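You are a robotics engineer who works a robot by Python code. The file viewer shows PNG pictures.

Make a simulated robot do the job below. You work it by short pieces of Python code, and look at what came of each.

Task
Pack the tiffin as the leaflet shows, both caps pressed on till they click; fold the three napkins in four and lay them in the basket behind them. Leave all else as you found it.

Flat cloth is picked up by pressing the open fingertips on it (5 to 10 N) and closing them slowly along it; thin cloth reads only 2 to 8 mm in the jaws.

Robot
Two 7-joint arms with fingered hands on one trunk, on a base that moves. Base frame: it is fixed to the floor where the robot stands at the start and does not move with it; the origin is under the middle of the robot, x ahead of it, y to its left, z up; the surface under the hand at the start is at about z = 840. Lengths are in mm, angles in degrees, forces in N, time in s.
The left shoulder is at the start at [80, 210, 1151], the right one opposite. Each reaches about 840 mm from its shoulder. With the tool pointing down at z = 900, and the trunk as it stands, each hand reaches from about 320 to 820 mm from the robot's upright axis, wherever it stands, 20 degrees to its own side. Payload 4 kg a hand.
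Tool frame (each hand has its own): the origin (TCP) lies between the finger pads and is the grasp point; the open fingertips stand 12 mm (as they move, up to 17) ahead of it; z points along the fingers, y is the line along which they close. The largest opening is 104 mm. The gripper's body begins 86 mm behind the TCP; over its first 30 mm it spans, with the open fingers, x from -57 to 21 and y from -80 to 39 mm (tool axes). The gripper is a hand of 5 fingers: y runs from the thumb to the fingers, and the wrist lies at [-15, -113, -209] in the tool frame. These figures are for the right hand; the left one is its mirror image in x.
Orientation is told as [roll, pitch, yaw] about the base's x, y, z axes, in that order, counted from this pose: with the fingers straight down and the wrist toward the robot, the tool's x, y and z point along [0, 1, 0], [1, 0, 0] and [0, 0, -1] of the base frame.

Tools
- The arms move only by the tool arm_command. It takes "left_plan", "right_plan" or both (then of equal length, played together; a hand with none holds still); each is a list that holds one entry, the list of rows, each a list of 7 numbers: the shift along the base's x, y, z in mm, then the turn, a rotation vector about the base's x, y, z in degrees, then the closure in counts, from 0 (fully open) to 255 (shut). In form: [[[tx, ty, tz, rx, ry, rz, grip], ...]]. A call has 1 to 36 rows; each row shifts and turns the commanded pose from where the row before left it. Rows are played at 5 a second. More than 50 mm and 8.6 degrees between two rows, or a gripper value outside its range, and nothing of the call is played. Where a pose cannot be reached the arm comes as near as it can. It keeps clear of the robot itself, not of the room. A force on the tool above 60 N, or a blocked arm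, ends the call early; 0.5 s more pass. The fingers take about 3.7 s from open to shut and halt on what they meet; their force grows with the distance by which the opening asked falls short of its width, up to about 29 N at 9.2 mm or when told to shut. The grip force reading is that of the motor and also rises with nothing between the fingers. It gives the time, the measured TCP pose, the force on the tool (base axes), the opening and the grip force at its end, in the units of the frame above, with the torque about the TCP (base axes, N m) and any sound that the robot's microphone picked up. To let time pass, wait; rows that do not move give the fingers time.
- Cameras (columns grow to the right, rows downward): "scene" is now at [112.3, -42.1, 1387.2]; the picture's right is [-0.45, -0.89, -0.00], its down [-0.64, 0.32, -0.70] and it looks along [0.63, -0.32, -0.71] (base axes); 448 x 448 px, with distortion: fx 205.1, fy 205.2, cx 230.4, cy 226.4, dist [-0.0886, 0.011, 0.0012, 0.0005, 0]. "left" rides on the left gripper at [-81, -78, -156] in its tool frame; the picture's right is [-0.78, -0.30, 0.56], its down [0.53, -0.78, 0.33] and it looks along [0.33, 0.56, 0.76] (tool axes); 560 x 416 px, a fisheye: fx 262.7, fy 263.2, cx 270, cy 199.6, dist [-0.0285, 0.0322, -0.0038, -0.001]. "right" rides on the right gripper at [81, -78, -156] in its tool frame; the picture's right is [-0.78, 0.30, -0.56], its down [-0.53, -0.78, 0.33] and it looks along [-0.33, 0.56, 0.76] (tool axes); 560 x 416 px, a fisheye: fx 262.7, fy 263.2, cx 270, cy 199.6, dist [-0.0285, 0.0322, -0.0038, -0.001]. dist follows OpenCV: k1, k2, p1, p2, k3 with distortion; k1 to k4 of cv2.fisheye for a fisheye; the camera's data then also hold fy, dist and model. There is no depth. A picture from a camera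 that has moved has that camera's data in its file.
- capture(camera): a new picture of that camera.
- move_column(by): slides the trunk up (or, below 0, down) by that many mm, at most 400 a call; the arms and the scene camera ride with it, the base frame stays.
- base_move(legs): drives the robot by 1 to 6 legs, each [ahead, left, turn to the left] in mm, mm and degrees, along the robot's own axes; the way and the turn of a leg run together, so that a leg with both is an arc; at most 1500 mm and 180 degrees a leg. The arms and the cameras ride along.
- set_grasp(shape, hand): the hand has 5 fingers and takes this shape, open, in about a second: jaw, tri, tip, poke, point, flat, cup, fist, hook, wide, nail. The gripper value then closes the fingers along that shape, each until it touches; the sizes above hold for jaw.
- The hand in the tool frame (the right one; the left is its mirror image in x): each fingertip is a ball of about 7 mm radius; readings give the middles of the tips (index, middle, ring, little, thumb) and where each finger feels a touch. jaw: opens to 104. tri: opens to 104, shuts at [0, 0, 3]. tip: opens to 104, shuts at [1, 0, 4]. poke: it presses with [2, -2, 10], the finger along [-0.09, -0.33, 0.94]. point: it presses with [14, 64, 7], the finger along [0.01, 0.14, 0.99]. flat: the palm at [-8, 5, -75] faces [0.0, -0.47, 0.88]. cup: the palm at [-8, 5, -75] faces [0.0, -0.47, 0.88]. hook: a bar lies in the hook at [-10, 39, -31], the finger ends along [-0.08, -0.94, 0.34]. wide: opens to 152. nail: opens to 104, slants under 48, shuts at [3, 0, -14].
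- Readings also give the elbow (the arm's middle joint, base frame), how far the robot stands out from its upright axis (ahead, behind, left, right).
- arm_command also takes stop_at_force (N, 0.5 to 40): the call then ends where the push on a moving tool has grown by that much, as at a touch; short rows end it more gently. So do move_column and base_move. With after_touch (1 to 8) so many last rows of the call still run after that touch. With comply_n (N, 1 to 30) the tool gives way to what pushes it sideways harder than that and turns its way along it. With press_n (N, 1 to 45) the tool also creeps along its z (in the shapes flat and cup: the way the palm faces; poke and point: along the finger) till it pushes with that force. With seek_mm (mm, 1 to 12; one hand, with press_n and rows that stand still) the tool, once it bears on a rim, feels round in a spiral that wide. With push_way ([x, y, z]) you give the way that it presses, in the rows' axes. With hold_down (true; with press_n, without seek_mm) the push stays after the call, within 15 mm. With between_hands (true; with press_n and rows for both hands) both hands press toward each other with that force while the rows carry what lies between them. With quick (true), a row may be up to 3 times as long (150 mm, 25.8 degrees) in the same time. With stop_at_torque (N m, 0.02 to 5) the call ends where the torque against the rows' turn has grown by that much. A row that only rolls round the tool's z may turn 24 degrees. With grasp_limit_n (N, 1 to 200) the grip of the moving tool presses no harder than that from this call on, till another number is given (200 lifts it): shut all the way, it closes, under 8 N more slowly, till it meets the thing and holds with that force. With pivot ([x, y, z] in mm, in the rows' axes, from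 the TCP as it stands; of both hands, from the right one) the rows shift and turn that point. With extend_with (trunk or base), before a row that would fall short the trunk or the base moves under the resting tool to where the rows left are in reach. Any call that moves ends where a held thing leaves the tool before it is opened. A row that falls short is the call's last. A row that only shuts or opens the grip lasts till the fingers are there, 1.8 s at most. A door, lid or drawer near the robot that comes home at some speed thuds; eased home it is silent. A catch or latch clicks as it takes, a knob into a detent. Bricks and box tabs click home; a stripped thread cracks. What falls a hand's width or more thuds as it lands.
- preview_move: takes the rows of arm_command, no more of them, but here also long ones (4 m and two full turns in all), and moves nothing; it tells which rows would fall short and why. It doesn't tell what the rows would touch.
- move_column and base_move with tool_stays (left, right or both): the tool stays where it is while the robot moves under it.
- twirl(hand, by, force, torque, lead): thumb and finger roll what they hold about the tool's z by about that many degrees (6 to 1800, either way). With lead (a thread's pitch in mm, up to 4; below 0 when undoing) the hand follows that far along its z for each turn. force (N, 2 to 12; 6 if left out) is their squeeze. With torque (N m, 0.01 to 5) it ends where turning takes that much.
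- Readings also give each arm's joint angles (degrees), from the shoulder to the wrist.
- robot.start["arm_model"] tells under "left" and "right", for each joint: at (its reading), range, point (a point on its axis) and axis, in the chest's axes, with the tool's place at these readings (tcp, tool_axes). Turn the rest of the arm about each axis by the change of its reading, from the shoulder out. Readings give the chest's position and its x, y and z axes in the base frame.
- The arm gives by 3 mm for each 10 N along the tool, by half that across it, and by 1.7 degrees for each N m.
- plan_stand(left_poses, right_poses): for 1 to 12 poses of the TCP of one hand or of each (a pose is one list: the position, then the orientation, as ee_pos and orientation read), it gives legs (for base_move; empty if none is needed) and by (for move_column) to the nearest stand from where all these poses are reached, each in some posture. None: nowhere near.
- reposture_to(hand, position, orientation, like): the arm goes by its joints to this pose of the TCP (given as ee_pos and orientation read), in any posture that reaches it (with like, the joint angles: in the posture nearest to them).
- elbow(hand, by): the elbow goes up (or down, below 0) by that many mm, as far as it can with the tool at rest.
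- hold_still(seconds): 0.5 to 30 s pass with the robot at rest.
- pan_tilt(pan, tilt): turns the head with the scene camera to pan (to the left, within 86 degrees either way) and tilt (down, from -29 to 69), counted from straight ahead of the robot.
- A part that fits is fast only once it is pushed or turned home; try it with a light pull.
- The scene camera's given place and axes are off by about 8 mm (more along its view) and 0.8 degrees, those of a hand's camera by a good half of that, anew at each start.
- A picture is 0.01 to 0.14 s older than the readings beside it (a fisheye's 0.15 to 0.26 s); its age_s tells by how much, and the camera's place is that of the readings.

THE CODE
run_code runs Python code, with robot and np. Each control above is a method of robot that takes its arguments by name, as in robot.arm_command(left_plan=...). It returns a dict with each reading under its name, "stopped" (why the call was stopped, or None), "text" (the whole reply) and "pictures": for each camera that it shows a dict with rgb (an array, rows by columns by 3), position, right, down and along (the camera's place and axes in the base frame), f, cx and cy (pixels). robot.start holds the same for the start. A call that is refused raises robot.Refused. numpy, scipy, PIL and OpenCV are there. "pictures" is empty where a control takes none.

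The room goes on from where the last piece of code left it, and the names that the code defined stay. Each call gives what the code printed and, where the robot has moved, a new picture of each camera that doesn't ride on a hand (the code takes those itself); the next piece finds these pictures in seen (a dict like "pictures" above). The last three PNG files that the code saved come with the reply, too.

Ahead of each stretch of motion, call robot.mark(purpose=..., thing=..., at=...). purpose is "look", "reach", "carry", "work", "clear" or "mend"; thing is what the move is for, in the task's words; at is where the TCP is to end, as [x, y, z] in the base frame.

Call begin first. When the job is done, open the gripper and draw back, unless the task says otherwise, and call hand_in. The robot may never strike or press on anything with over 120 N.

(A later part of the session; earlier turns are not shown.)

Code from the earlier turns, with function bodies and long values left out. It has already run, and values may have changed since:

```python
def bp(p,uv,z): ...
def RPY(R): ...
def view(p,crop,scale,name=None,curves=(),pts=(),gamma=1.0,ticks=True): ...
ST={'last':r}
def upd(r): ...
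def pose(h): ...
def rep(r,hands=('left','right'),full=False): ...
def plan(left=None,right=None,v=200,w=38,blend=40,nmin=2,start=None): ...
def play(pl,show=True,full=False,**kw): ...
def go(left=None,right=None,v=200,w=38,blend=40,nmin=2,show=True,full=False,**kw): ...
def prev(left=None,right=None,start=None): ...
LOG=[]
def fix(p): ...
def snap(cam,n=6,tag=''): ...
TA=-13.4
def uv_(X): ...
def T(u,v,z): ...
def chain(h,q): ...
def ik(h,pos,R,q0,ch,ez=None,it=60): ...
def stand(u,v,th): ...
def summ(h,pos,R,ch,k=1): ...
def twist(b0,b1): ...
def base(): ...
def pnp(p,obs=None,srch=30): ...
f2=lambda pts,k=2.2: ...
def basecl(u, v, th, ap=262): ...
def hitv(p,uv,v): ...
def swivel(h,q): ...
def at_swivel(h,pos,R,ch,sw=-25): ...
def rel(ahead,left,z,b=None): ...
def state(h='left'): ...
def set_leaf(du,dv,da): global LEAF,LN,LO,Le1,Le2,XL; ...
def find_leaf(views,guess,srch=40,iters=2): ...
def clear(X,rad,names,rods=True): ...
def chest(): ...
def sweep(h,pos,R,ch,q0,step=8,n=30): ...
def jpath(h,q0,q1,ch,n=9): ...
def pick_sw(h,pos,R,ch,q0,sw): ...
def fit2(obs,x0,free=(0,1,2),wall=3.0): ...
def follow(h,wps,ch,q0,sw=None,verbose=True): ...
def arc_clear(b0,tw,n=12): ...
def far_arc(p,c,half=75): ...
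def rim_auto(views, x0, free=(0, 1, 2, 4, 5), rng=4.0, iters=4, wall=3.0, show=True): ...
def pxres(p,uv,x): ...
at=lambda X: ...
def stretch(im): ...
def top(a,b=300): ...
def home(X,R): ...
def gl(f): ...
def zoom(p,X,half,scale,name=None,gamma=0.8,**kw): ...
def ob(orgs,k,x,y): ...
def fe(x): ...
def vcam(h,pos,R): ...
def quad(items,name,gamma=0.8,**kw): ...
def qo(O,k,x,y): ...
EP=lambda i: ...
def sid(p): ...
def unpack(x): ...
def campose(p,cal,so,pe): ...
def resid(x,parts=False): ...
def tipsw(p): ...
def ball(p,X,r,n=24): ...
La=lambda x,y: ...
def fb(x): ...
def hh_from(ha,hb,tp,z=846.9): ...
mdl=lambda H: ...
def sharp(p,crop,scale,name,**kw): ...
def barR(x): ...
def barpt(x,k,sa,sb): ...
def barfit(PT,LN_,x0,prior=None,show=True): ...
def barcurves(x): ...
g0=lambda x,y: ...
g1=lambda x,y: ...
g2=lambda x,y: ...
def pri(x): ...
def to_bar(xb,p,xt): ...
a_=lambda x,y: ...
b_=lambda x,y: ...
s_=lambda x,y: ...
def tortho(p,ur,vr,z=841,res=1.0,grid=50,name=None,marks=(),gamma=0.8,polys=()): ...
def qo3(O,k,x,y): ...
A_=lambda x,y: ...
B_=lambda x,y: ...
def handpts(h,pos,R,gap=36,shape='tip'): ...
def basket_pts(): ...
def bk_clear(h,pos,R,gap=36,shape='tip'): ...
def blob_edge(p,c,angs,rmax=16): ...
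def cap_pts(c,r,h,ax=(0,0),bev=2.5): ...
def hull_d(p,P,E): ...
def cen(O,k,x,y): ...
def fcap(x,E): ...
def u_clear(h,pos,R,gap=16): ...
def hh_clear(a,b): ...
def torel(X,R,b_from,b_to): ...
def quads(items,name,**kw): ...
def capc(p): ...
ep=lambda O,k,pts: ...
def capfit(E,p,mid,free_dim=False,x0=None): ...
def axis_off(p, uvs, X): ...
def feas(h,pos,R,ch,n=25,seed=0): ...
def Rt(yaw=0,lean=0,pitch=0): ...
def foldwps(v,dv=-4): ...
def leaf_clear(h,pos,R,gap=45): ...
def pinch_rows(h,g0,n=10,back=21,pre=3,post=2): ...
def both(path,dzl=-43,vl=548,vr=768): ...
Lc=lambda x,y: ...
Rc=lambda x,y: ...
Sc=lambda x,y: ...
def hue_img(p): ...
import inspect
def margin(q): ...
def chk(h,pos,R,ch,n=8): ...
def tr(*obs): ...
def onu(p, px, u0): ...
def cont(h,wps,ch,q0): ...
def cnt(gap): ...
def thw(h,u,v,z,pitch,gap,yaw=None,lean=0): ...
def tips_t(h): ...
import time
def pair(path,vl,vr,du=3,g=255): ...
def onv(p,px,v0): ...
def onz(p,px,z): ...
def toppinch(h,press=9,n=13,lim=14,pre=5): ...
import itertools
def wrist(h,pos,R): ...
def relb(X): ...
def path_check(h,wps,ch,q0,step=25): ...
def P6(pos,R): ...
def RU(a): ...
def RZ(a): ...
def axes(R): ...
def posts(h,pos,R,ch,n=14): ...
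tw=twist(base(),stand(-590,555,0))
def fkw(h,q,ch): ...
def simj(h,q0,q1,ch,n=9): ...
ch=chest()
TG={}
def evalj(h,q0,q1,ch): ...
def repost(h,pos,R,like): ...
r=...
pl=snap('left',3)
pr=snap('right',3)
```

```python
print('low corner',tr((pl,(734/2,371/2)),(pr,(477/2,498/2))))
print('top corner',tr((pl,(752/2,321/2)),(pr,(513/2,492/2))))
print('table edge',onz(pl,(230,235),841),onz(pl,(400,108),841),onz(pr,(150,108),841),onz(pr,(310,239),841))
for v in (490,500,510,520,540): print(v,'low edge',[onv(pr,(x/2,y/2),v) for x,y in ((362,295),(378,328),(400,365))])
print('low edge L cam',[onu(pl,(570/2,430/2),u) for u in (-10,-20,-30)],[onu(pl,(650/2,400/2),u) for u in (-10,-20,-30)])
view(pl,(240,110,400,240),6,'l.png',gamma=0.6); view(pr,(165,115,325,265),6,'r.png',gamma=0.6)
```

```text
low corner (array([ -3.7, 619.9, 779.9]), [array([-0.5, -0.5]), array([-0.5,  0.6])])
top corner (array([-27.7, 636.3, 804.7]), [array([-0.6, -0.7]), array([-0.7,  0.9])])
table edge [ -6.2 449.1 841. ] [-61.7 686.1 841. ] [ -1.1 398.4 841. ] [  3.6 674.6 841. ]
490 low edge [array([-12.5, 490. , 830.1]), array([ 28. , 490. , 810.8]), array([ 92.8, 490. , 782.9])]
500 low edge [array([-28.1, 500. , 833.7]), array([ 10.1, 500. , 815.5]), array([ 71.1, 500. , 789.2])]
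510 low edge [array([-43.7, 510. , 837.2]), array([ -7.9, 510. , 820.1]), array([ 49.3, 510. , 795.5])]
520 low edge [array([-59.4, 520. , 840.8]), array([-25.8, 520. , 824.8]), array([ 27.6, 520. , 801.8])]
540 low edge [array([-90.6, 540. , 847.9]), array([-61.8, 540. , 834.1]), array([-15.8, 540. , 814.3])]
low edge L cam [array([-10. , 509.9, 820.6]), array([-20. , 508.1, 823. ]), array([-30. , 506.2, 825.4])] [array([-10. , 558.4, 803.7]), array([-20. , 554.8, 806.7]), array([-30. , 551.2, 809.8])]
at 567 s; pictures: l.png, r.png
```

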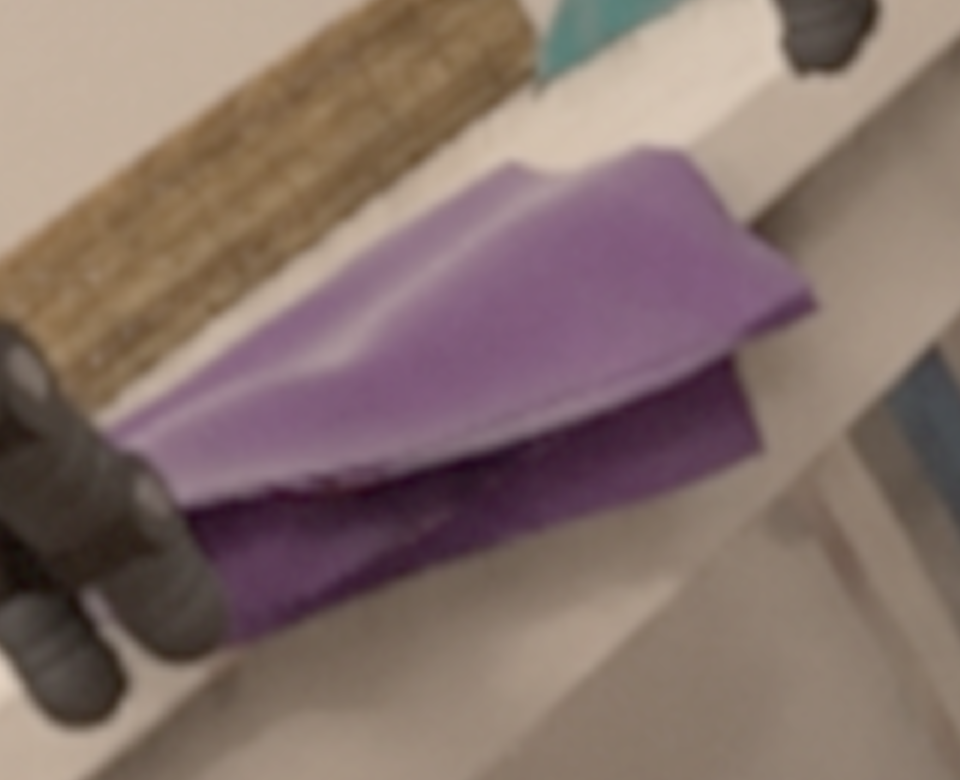

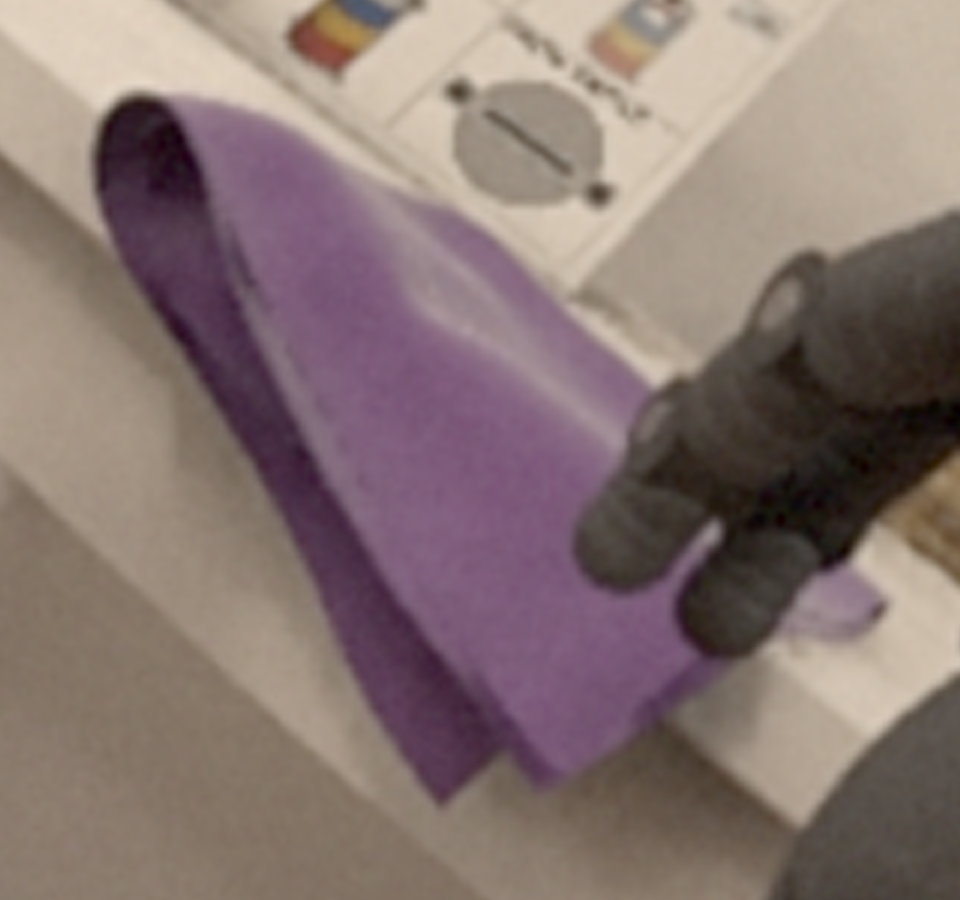

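```python
low=[i for i,p in enumerate(LOG) if p['position'][2]<810]
print([(i,np.round(uv_(LOG[i]['position']))) for i in low])
p0=fix(LOG[low[0]]) if 'fixed' not in LOG[low[0]] else LOG[low[0]]
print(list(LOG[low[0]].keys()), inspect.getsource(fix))
for u in (15,25,35): print(u,onu(p0,(300,318.5),u),onu(p0,(400,263),u),'| now',onu(pl,(300,257),u),onu(pl,(375,187),u))
view(p0,(0,0,560,416),2,'l.png',gamma=0.7,pts=[bp(p0,(300,318.5),757),bp(p0,(400,263),757)])
view(pl,(150,100,450,400),3,'r.png',gamma=0.7,pts=[bp(pl,(300,257),757),bp(pl,(375,187),757)])
```

```text
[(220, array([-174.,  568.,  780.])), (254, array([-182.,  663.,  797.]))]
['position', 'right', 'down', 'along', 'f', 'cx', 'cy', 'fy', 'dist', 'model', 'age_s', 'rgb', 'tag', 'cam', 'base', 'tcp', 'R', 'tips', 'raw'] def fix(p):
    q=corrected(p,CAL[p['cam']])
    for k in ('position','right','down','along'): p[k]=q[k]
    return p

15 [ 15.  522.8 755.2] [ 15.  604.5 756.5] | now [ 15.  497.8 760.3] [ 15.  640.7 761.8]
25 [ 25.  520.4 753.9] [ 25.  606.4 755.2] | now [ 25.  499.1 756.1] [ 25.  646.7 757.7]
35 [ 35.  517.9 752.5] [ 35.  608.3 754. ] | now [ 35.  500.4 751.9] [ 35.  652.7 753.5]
at 567 s; pictures: l.png, r.png
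```

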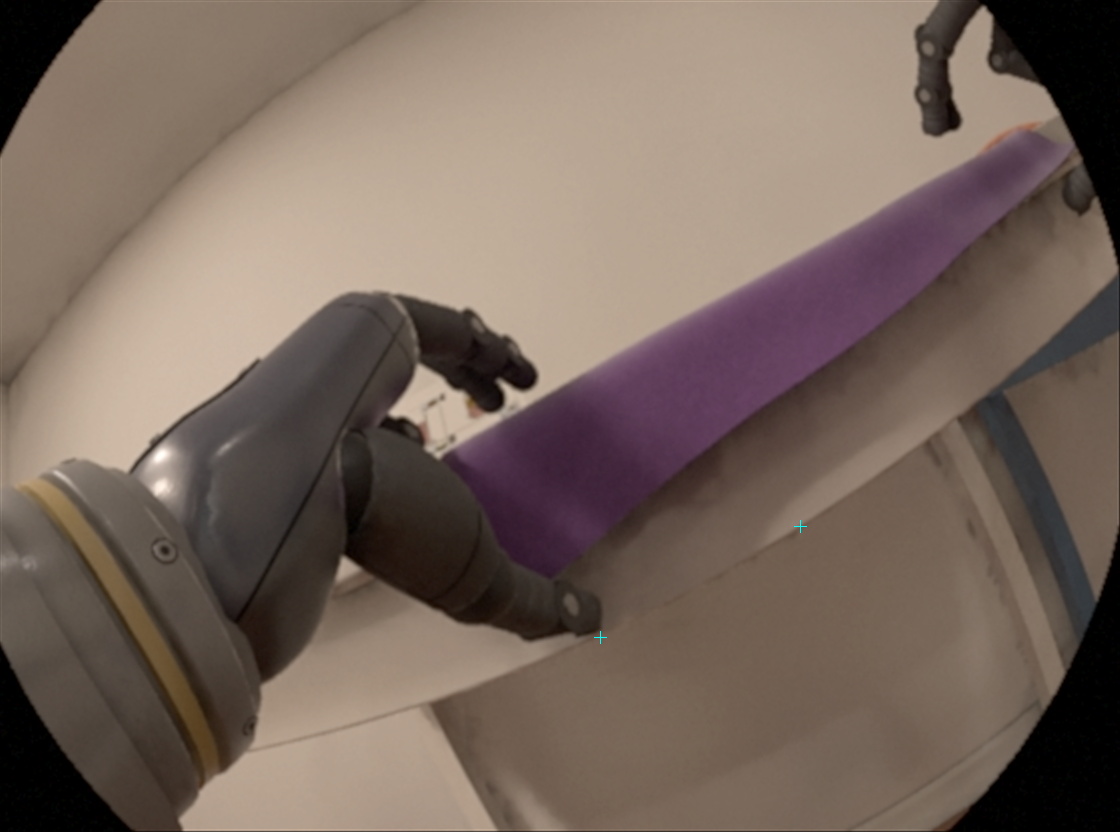

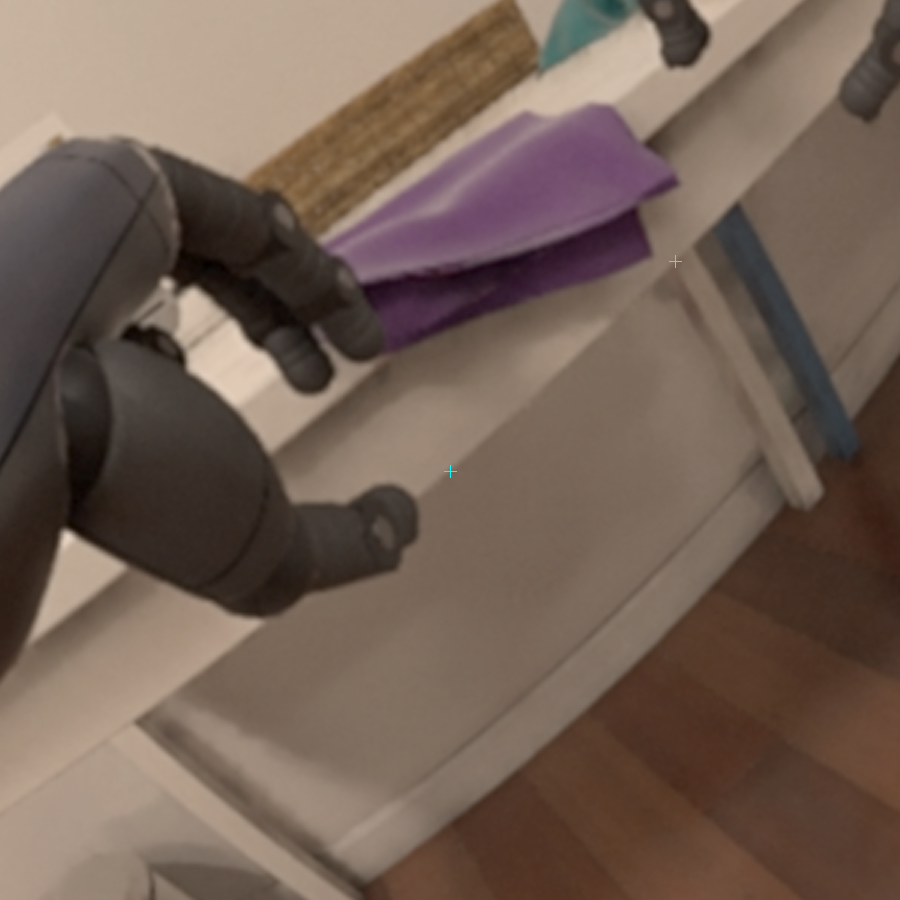

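```python
La=[thw('left',-50,492,800,62,60,yaw=-30),thw('left',-4,517,802,68,68,yaw=-30)]
Ra=[thw('right',-55,632,768,68,84,yaw=30),thw('right',16,594,769,74,92,yaw=30)]
Lb=[thw('left',-4,517,815,67,64,yaw=-30),thw('left',-5,516,826,64,58,yaw=-30),thw('left',-7,515,832,62,50,yaw=-30)]
Rb_=[thw('right',14,594,781,74,88,yaw=30),thw('right',-4,596,789,72,80,yaw=30),thw('right',-18,597,803,68,68,yaw=30),thw('right',-25,598,821,64,56,yaw=30),thw('right',-20,596,830,62,50,yaw=30)]
r=prev(left=La+Lb,right=Ra+Rb_)
print(hh_clear(La[-1][:2],Ra[-1][:2]),hh_clear(Lb[-1][:2],Rb_[-1][:2]))
if r['text'].startswith('every row'):
    go(left=La,right=Ra,v=90,blend=20,full=True)
    pr0=snap('right',1)
    go(left=Lb,right=Rb_,v=40,blend=8,full=True)
    pl=snap('left',2); pr=snap('right',2)
    view(pr0,(100,100,400,350),3,'r0.png',gamma=0.7);view(pl,(150,80,480,350),3.2,'l.png',gamma=0.7); view(pr,(80,80,410,350),3.2,'r.png',gamma=0.7)
```

```text
every row is in reach
left fingertips at the last pose, as now bent (base frame): [[364.0, -421.0, 881.0], [376.0, -408.0, 881.0], [339.0, -351.0, 882.0], [343.0, -337.0, 884.0], [354.0, -398.0, 840.0]]
right fingertips at the last pose, as now bent (base frame): [[346.0, -455.0, 885.0], [350.0, -471.0, 885.0], [289.0, -507.0, 880.0], [286.0, -521.0, 882.0], [320.0, -472.0, 832.0]]
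42 40
  > left joints allow a turn about the tool's z of: [150.0, -140.0]
  > right joints allow a turn about the tool's z of: [140.0, -340.0]
left pos [362.6, -407.1, 841.9] ori [-0.1, -68.1, -43.6] F [-0.7, 4.8, 2.5] T [0.32, 0.4, -0.23] gap 68.0 gf 0.0
   tips [[-10.0, 40.8, 3.9], [9.1, 41.0, 4.3], [26.1, -6.7, -55.0], [37.1, -7.9, -62.1], [0.6, -41.5, 3.0]] 
    q [35.6, 39.5, -105.7, 54.4, 61.4, 52.0, -10.0] elbow [67.0, -23.0, 980.0]
right pos [357.2, -473.1, 826.2] ori [-1.8, -74.9, 17.0] F [-26.1, 1.9, 8.0] T [-0.32, -0.18, -0.82] gap 92.7 gf 0.1
    right_touch [None, None, [-30.0, 3.8, -33.3], None, None]
   tips [[8.8, 52.6, 3.7], [-8.7, 53.0, 4.4], [-24.7, -7.3, -57.2], [-35.7, -8.0, -61.3], [0.3, -53.2, 3.1]] 
    q [20.9, 38.0, -101.4, 36.8, 64.3, 66.8, -5.2] elbow [-59.0, -645.0, 974.0]
t 571.3 base [-232.9, -302.6, -13.3] chest [-235.3, -300.6, 1208.3]
  > left joints allow a turn about the tool's z of: [150.0, -130.0]
  > right joints allow a turn about the tool's z of: [130.0, -160.0]
left pos [359.9, -404.0, 862.4] ori [-0.1, -61.8, -42.8] F [-0.9, 5.1, 2.3] T [0.3, 0.39, -0.28] gap 51.0 gf 0.1
   tips [[-8.6, 32.6, 4.3], [9.1, 33.3, 4.6], [26.1, -6.7, -55.0], [37.1, -7.9, -62.1], [0.0, -34.2, 3.0]] 
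    q [45.2, 39.9, -105.9, 68.8, 64.9, 37.3, -19.4] elbow [51.0, 6.0, 981.0]
right pos [340.6, -468.7, 856.1] ori [2.3, -61.5, 15.9] F [-1.7, 1.4, -0.7] T [-0.05, 0.0, 0.04] gap 50.4 gf 0.0
   tips [[9.0, 32.1, 4.0], [-8.7, 31.5, 3.8], [-25.6, -6.8, -55.4], [-35.7, -8.0, -61.3], [0.0, -33.4, 2.8]] 
    q [43.1, 43.3, -110.3, 67.6, 69.3, 40.7, -17.8] elbow [-103.0, -709.0, 994.0]
t 575.3 base [-232.9, -302.6, -13.3] chest [-229.9, -301.0, 1207.9]
at 575 s; pictures: scene, r0.png, l.png, r.png
```

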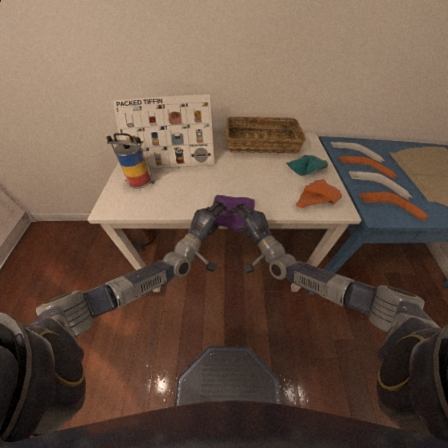

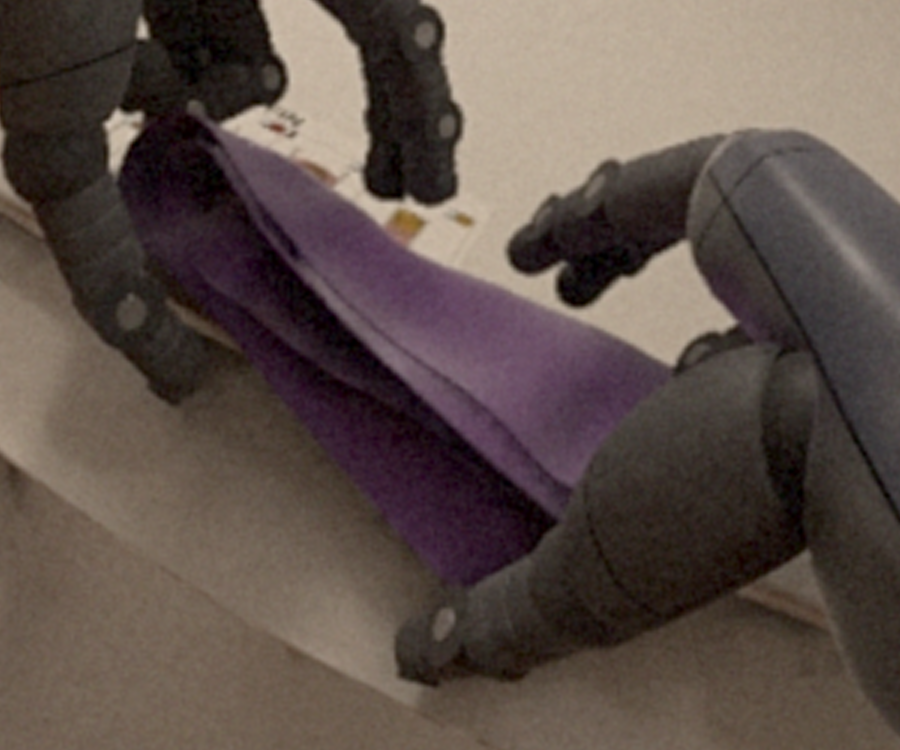

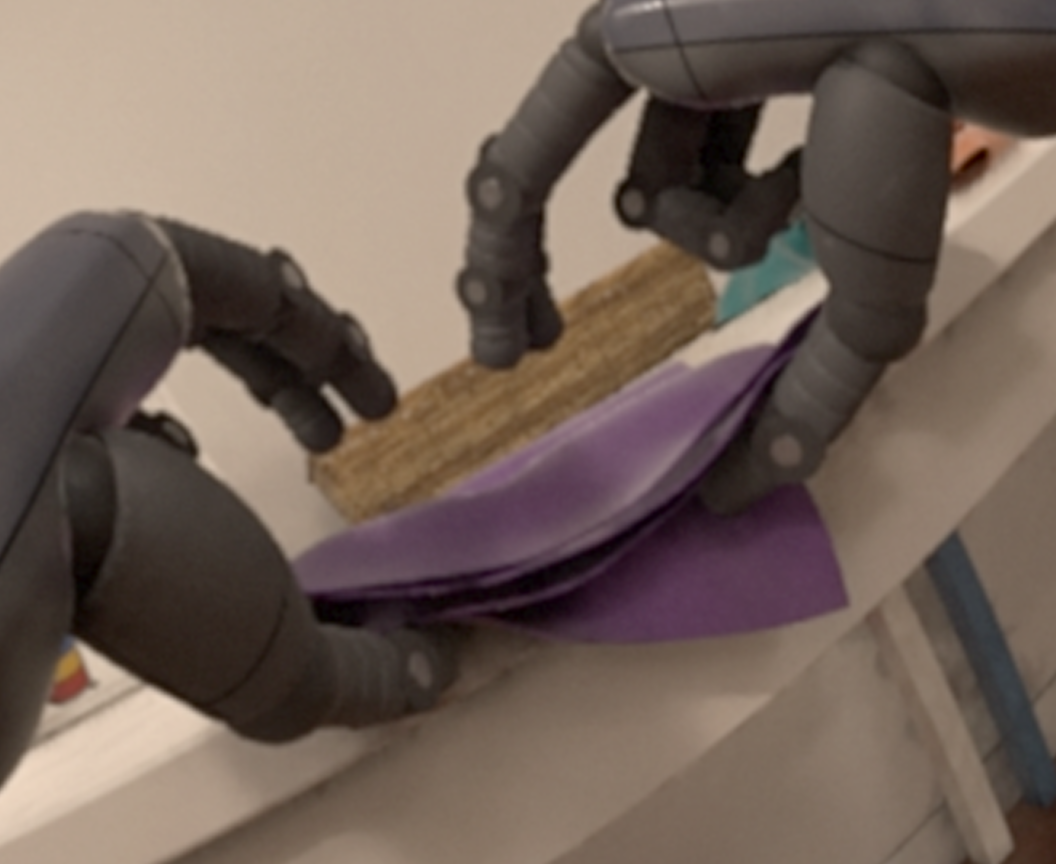

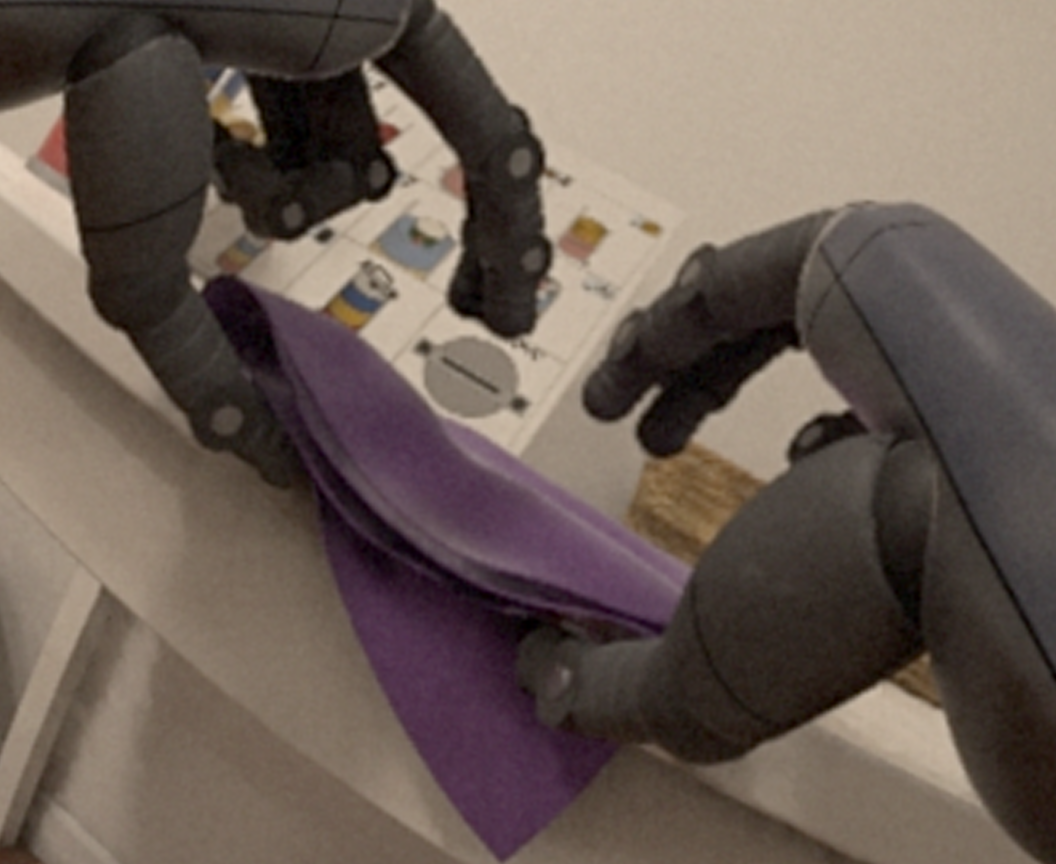

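```python
def closeh(d,v=25,n=3,lim=14):
    pl_=plan(d.get('left'),d.get('right'),v=v,nmin=4)
    for h in pl_: pl_[h]+=[[0,0,0,0,0,0,255]]*n
    return play(pl_,full=True,grasp_limit_n=lim)
closeh({'left':[(T(-7,515,853),Rt(-30,0,58),190)]})
robot.mark(purpose='mend',thing='folded purple napkin, lowest layer',at=list(map(float,T(-10,592,848))))
Ra=[thw('right',-46,606,818,68,60,yaw=26),thw('right',-42,606,772,78,84,yaw=21),thw('right',11,587,770,82,94,yaw=20)]
r=prev(right=Ra); print(hh_clear(pose('left'),Ra[-1][:2]))
if r['text'].startswith('every row'):
    go(right=Ra,v=70,blend=15,full=True)
    pl=snap('left',2); pr=snap('right',2)
    view(pl,(150,80,480,350),3.2,'l.png',gamma=0.7); view(pr,(80,80,410,350),3.2,'r.png',gamma=0.7); print(tips_t('right'))
```

```text
> left joints allow a turn about the tool's z of: [280.0, -320.0]
left pos [350.1, -395.7, 853.1] ori [0.0, -58.1, -43.9] F [-1.0, 3.5, 3.7] T [0.38, 0.42, -0.1] gap 0.0 gf 14.0
    left_mean force [-1.13, 3.42, 3.53]
   tips [[-9.3, 4.3, 4.9], [9.1, 5.0, 4.4], [25.5, -6.7, -62.9], [36.2, -7.6, -69.3], [0.0, -9.4, 3.8]] 
    q [49.0, 40.9, -109.1, 72.1, 66.8, 33.4, -21.1] elbow [46.0, 18.0, 986.0]
t 579.5 base [-232.9, -302.6, -13.3] chest [-229.9, -301.0, 1208.3]
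every row is in reach
right fingertips at the last pose, as now bent (base frame): [[363.0, -460.0, 857.0], [365.0, -478.0, 856.0], [303.0, -501.0, 826.0], [298.0, -513.0, 826.0], [354.0, -470.0, 792.0]]
48
  > right joints allow a turn about the tool's z of: [160.0, -330.0]
right pos [355.2, -470.1, 824.7] ori [-1.0, -81.8, 7.5] F [0.3, 3.1, -1.9] T [0.13, -0.24, -0.06] gap 91.8 gf 0.1
   tips [[8.9, 54.4, 3.9], [-7.7, 53.9, 4.2], [-25.6, -6.8, -55.4], [-35.7, -8.0, -61.3], [-0.8, -55.2, 2.4]] 
    q [7.9, 33.4, -89.2, 27.0, 68.0, 77.8, -10.2] elbow [-57.0, -602.0, 957.0]
t 583.2 base [-232.9, -302.6, -13.3] chest [-229.9, -300.7, 1207.8]
[[ 22.8 574.1 878. ]
 [ 28.6 589.6 877.5]
 [-28.8 629.6 825.9]
 [-31.  641.1 825.6]
 [ 10.1 589.3 769.7]]
at 583 s; pictures: scene, l.png, r.png
```

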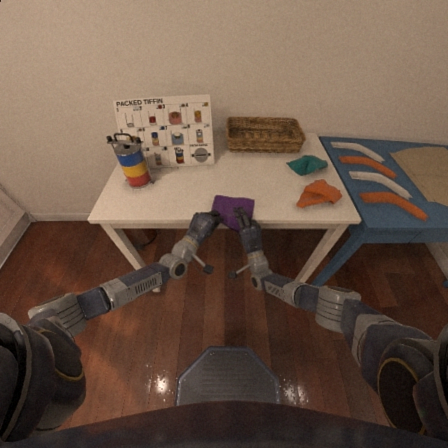

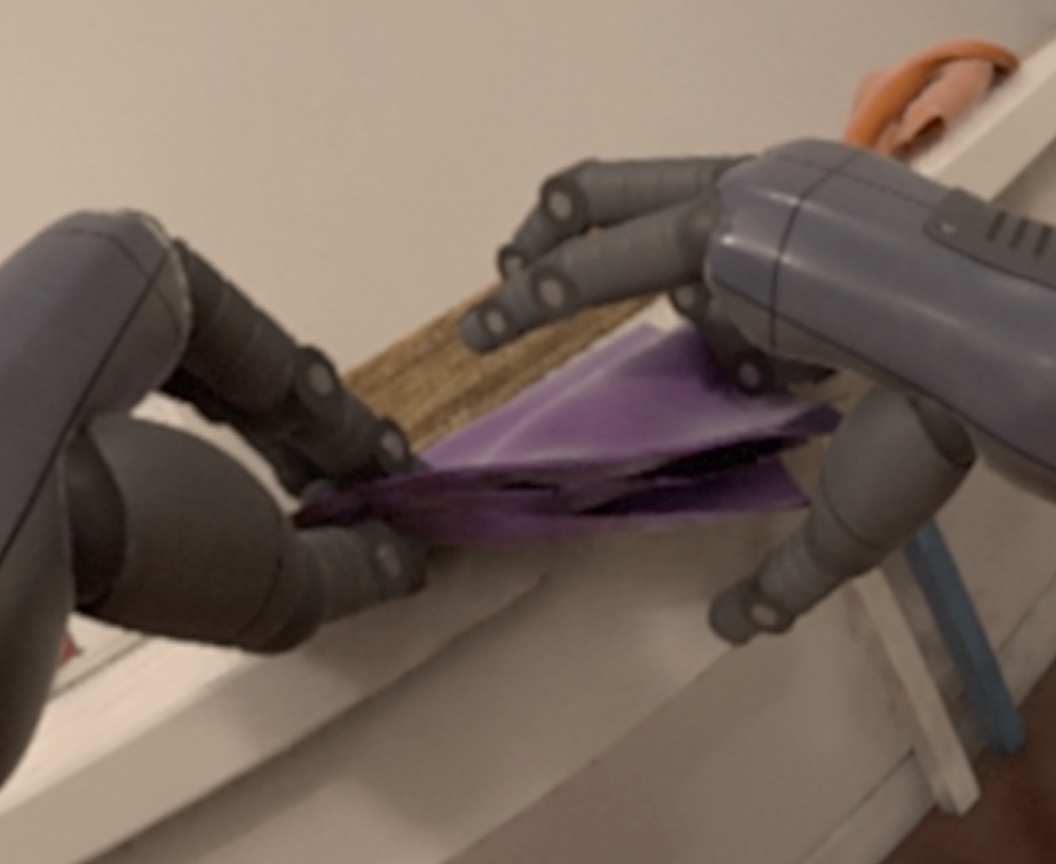

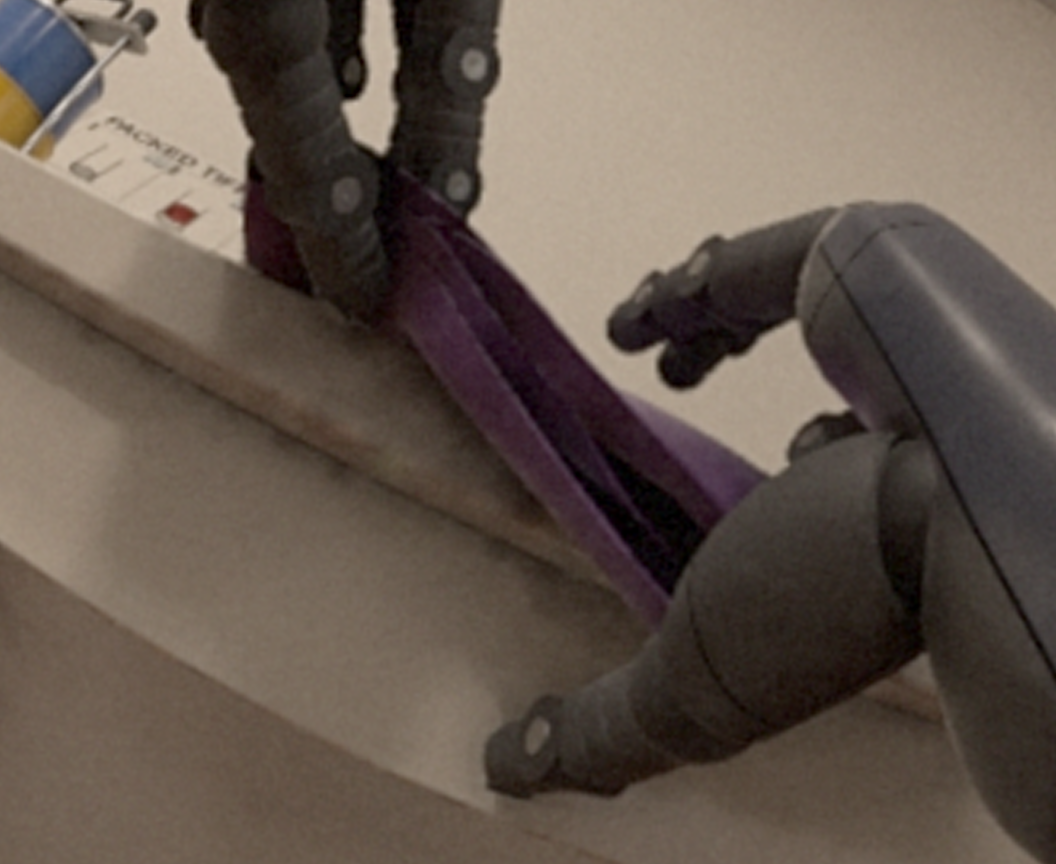

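```python
Rb_=[thw('right',4,593,796,78,84,yaw=22),thw('right',-6,598,810,72,70,yaw=25),thw('right',-12,600,830,63,52,yaw=28)]
r=prev(right=Rb_)
if r['text'].startswith('every row'):
    go(right=Rb_,v=40,blend=8,full=True)
    pl=snap('left',2); pr=snap('right',2)
    view(pl,(150,80,480,350),3.2,'l.png',gamma=0.7); view(pr,(80,80,410,350),3.2,'r.png',gamma=0.7); print(tips_t('right'))
```

```text
every row is in reach
right fingertips at the last pose, as now bent (base frame): [[364.0, -458.0, 908.0], [368.0, -474.0, 907.0], [295.0, -511.0, 881.0], [291.0, -523.0, 883.0], [317.0, -479.0, 811.0]]
  > right joints allow a turn about the tool's z of: [140.0, -150.0]
right pos [338.5, -473.2, 862.1] ori [-0.2, -62.7, 14.6] F [0.4, 3.5, -1.7] T [-0.01, -0.25, -0.15] gap 51.2 gf 0.1
   tips [[8.0, 32.9, 4.1], [-10.0, 33.1, 4.0], [-24.8, -6.7, -55.7], [-37.2, -8.3, -61.8], [-0.2, -32.1, 3.6]] 
    q [45.6, 39.0, -107.1, 69.5, 67.9, 39.5, -23.4] elbow [-120.0, -699.0, 979.0]
t 585.7 base [-232.9, -302.6, -13.3] chest [-230.0, -300.9, 1208.1]
[[ 12.2 577.5 889.4]
 [ 20.6 593.5 889.7]
 [-35.5 639.8 881.7]
 [-35.2 653.7 883.1]
 [-10.7 599.  831.9]]
at 586 s; pictures: scene, l.png, r.png
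```

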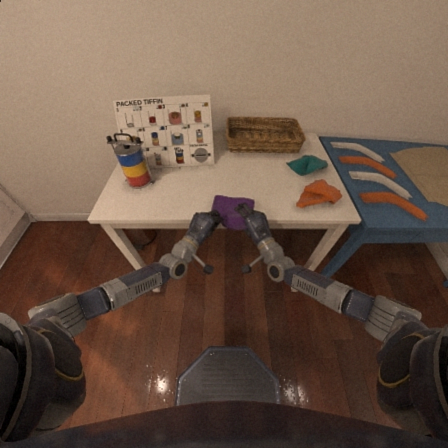

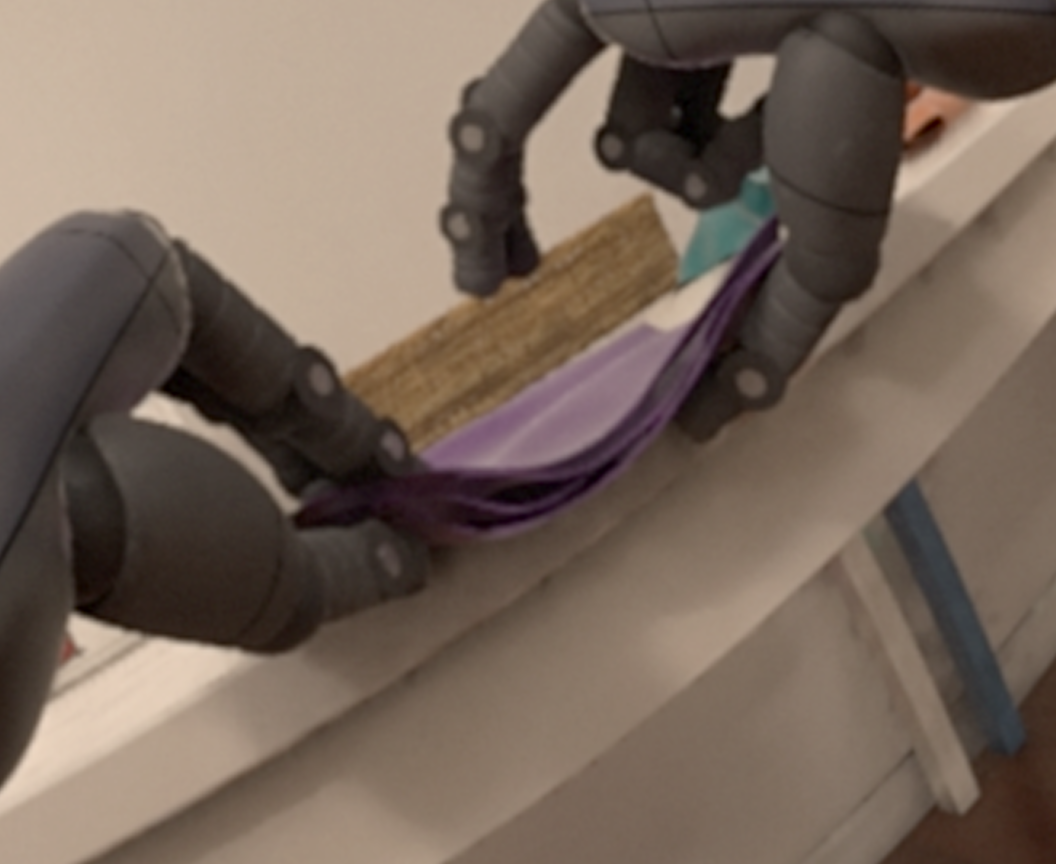

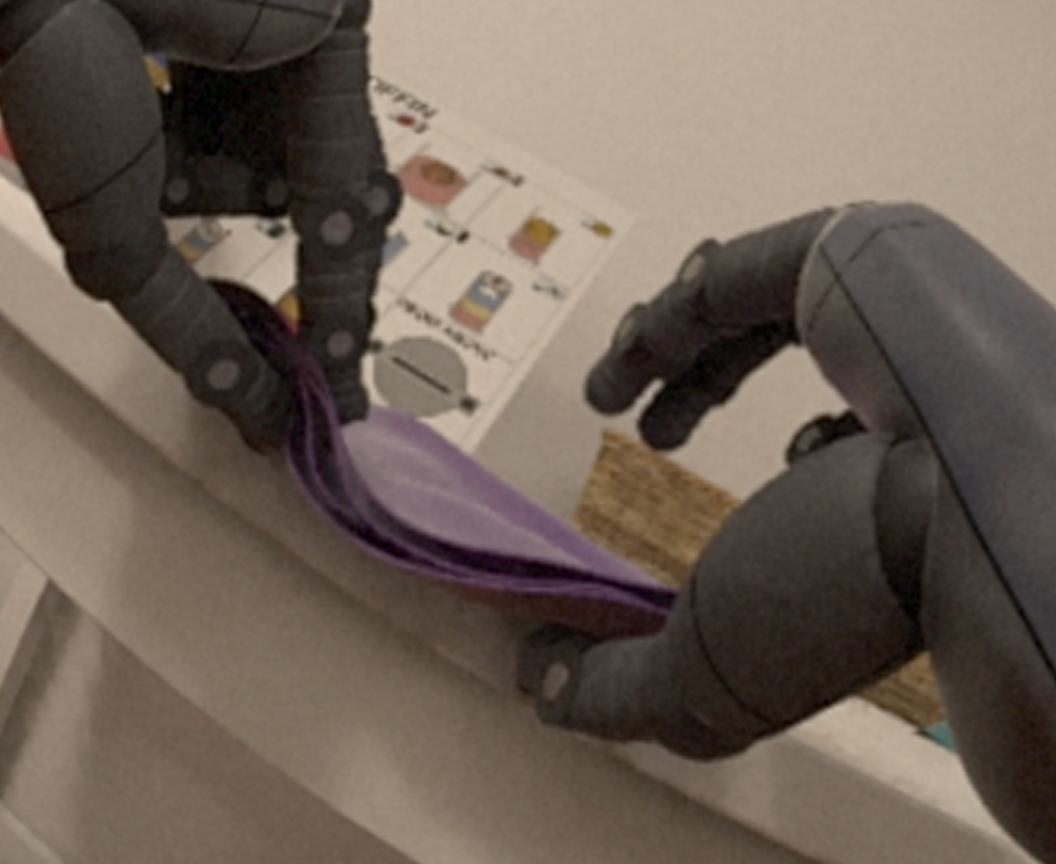

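```python
closeh({'right':[(T(-19,602,852),Rt(30,0,58),190)]})
Lw=[(T(5,515,900),Rt(-30,0,56),255),(T(60,516,1000),Rt(-31,0,52),255),(T(90,516,1085),Rt(-32,0,48),255)]
Rw=[(T(-2,603,898),Rt(30,0,56),255),(T(58,605,995),Rt(31,0,52),255),(T(90,606,1079),Rt(32,0,48),255)]
r=prev(left=Lw,right=Rw)
if r['text'].startswith('every row'):
    robot.mark(purpose='carry',thing='folded purple napkin to the basket',at=list(map(float,T(518,810,880))))
    go(left=Lw,right=Rw,v=110,blend=40,full=True); time.sleep(1)
    pl=snap('left',1); pr=snap('right',1); ps=snap('scene',2)
    view(pl,(0,0,560,416),2,'l.png',gamma=0.8); view(pr,(0,0,560,416),2,'r.png',gamma=0.8); view(ps,(170,90,300,230),7,'s.png',gamma=0.8)
```

```text
> right joints allow a turn about the tool's z of: [130.0, -160.0]
right pos [319.2, -477.8, 852.1] ori [0.1, -58.6, 16.6] F [1.3, 1.4, 1.2] T [0.09, 0.08, 0.24] gap 0.0 gf 13.8
    right_mean force [1.27, 1.39, 1.28]
   tips [[10.9, 1.5, 5.1], [-12.8, 3.0, 5.5], [-25.4, -5.6, -64.5], [-36.2, -6.9, -68.9], [-0.6, -9.6, 3.5]] 
    q [51.6, 40.6, -112.0, 73.9, 67.8, 34.9, -22.9] elbow [-135.0, -713.0, 985.0]
t 589.9 base [-232.9, -302.6, -13.3] chest [-230.2, -300.9, 1208.1]
every row is in reach
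left fingertips at the last pose, as now bent (base frame): [[443.0, -430.0, 1085.0], [456.0, -418.0, 1085.0], [426.0, -365.0, 1126.0], [431.0, -353.0, 1129.0], [442.0, -416.0, 1075.0]]
right fingertips at the last pose, as now bent (base frame): [[423.0, -495.0, 1077.0], [432.0, -517.0, 1077.0], [383.0, -546.0, 1117.0], [382.0, -558.0, 1120.0], [420.0, -507.0, 1069.0]]
  > left joints allow a turn about the tool's z of: [160.0, -10.0]
  > right joints allow a turn about the tool's z of: [10.0, -160.0]
left pos [444.8, -418.7, 1084.2] ori [0.4, -48.0, -45.4] F [-1.7, 2.5, 1.7] T [0.08, 0.28, -0.18] gap 0.0 gf 13.5
   tips [[-9.3, 4.3, 4.9], [9.1, 5.0, 4.4], [25.4, -4.2, -66.4], [36.7, -5.0, -70.4], [0.0, -9.4, 3.8]] 
    q [36.2, 89.9, -103.8, 83.6, 152.8, 17.7, -59.2] elbow [162.0, 20.0, 1213.0]
right pos [423.3, -505.7, 1078.7] ori [-0.1, -47.9, 18.6] F [-0.4, 4.0, -1.0] T [0.03, -0.18, 0.02] gap 0.0 gf 14.2
   tips [[10.9, 1.5, 5.1], [-12.7, 0.9, 4.0], [-24.8, -3.8, -64.5], [-37.4, -5.5, -69.8], [-0.6, -9.6, 3.5]] 
    q [37.5, 88.4, -103.2, 83.6, 150.9, 16.5, -58.9] elbow [-29.0, -768.0, 1206.0]
t 593.3 base [-232.9, -302.6, -13.3] chest [-229.0, -301.2, 1209.2]
at 594 s; pictures: scene, l.png, r.png, s.png
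```

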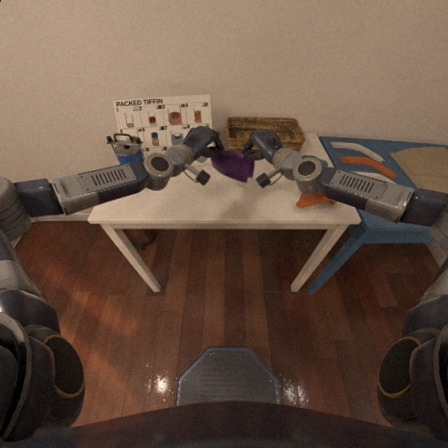

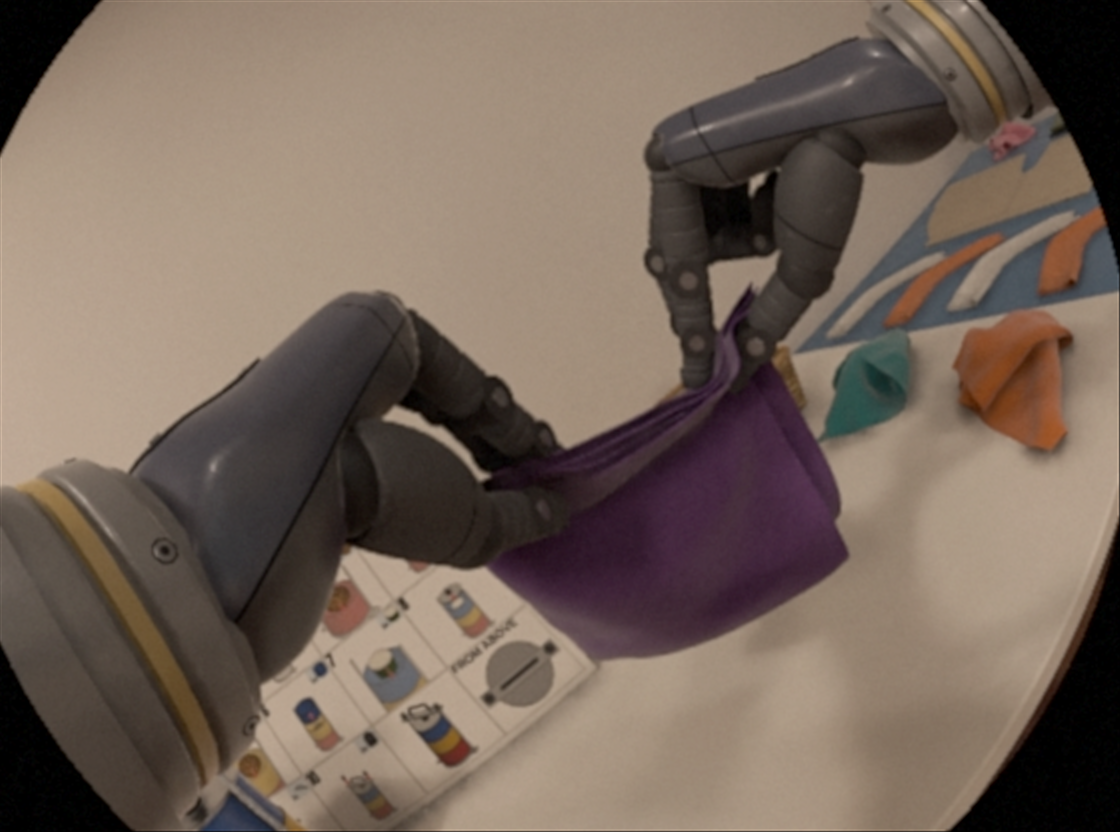

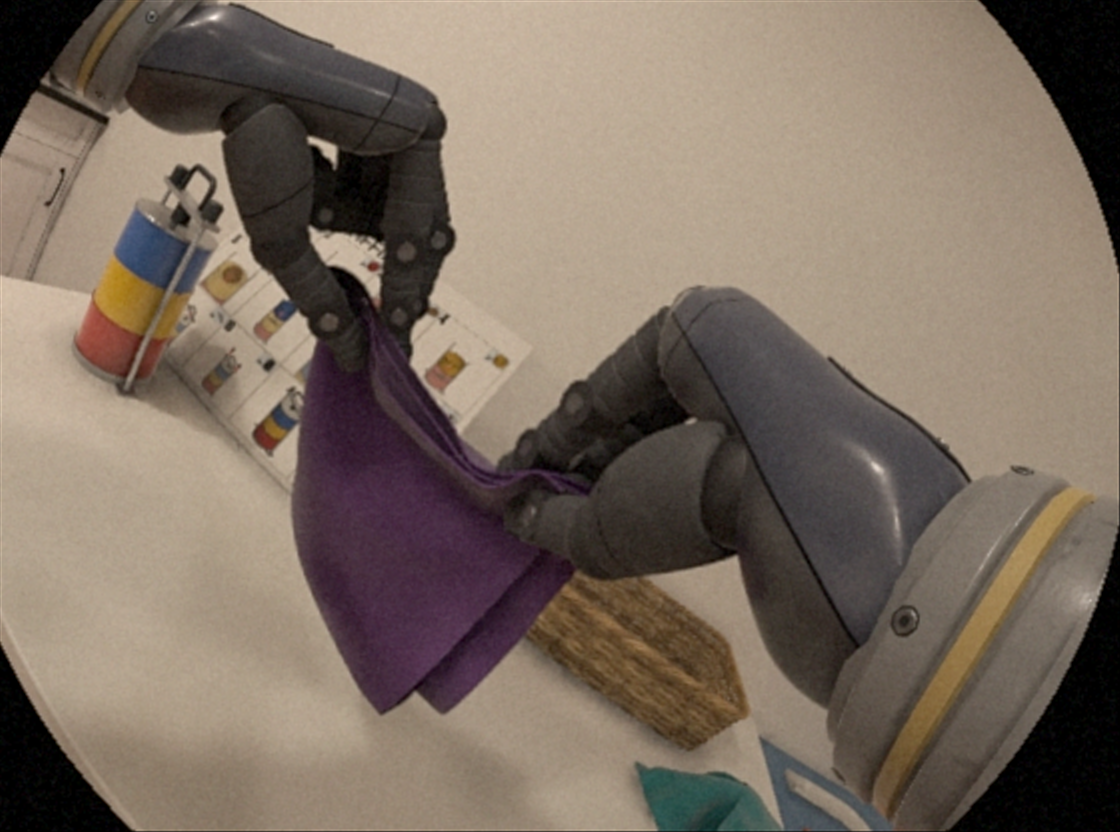

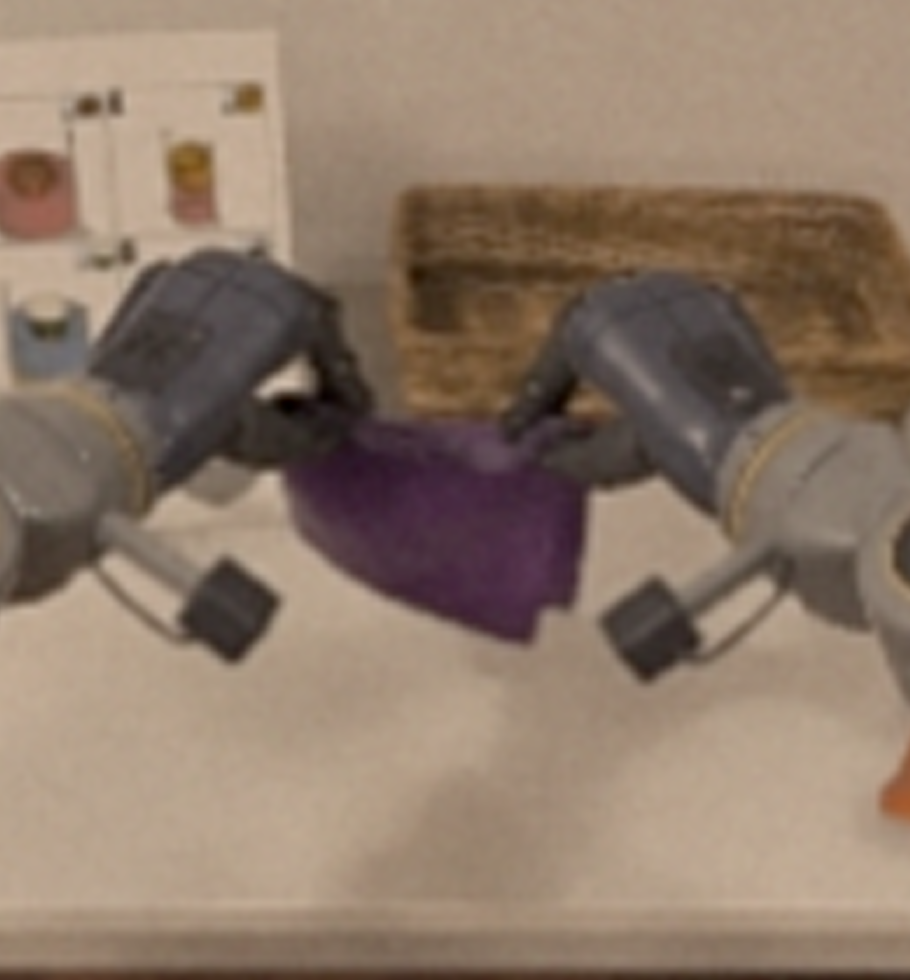

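```python
print('low R',tr((pl,(424,277.5)),(pr,(190.5,357))))
print('up R',tr((pl,(420,256)),(pr,(221.5,357))))
print('L',tr((pl,(299,329)),(pr,(146,250))))
print(np.round(uv_(pose('left')[0]),1),np.round(uv_(pose('right')[0]),1))
def drive(u,v,th=0,**kw):
    tw=twist(base(),stand(u,v,th)); r=upd(robot.base_move(legs=[[float(x) for x in tw]],**kw)); rep(r,['left','right'])
    print('base',np.round(uv_([*base()[:2],0])[:2],1),round(base()[2]-TA,1)); return r
drive(-170,760,0)
pl=snap('left',1); pr=snap('right',1); ps=snap('scene',3)
bkc=[T(u,v,921) for u in (441,672) for v in np.linspace(540,921,20)]+[T(u,v,921) for v in (540,921) for u in np.linspace(441,672,12)]
view(pl,(0,0,560,416),2,'l.png',gamma=0.8,curves=[bkc]); view(pr,(0,0,560,416),2,'r.png',gamma=0.8,curves=[bkc]); view(ps,(130,110,330,290),5,'s.png',gamma=0.8,curves=[bkc])
```

```text
low R (array([ 85.8, 615.2, 953.5]), [array([-0.3, -0.3]), array([-0.3,  0.4])])
up R (array([106.2, 635.9, 960.7]), [array([-0.6, -0.5]), array([-0.6,  0.7])])
L (array([151.6, 491.3, 967.1]), [array([2.4, 2.3]), array([ 2. , -2.4])])
[  90.2  515.7 1084.2] [  89.4  605.4 1078.7]
left pos [814.6, -716.6, 1084.4] ori [0.5, -48.0, -45.6] F [-0.7, 3.1, 1.5] T [0.01, 0.24, -0.37] gap 0.0 gf 14.2
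right pos [793.0, -803.5, 1077.9] ori [0.3, -47.8, 18.2] F [2.0, 4.5, 1.1] T [-0.17, 0.08, 0.09] gap 0.0 gf 13.6
t 597.4 base [136.9, -594.2, -13.7] chest [142.4, -597.8, 1209.1]
base [-168.7  757.8] -0.3
at 599 s; pictures: scene, l.png, r.png, s.png
```

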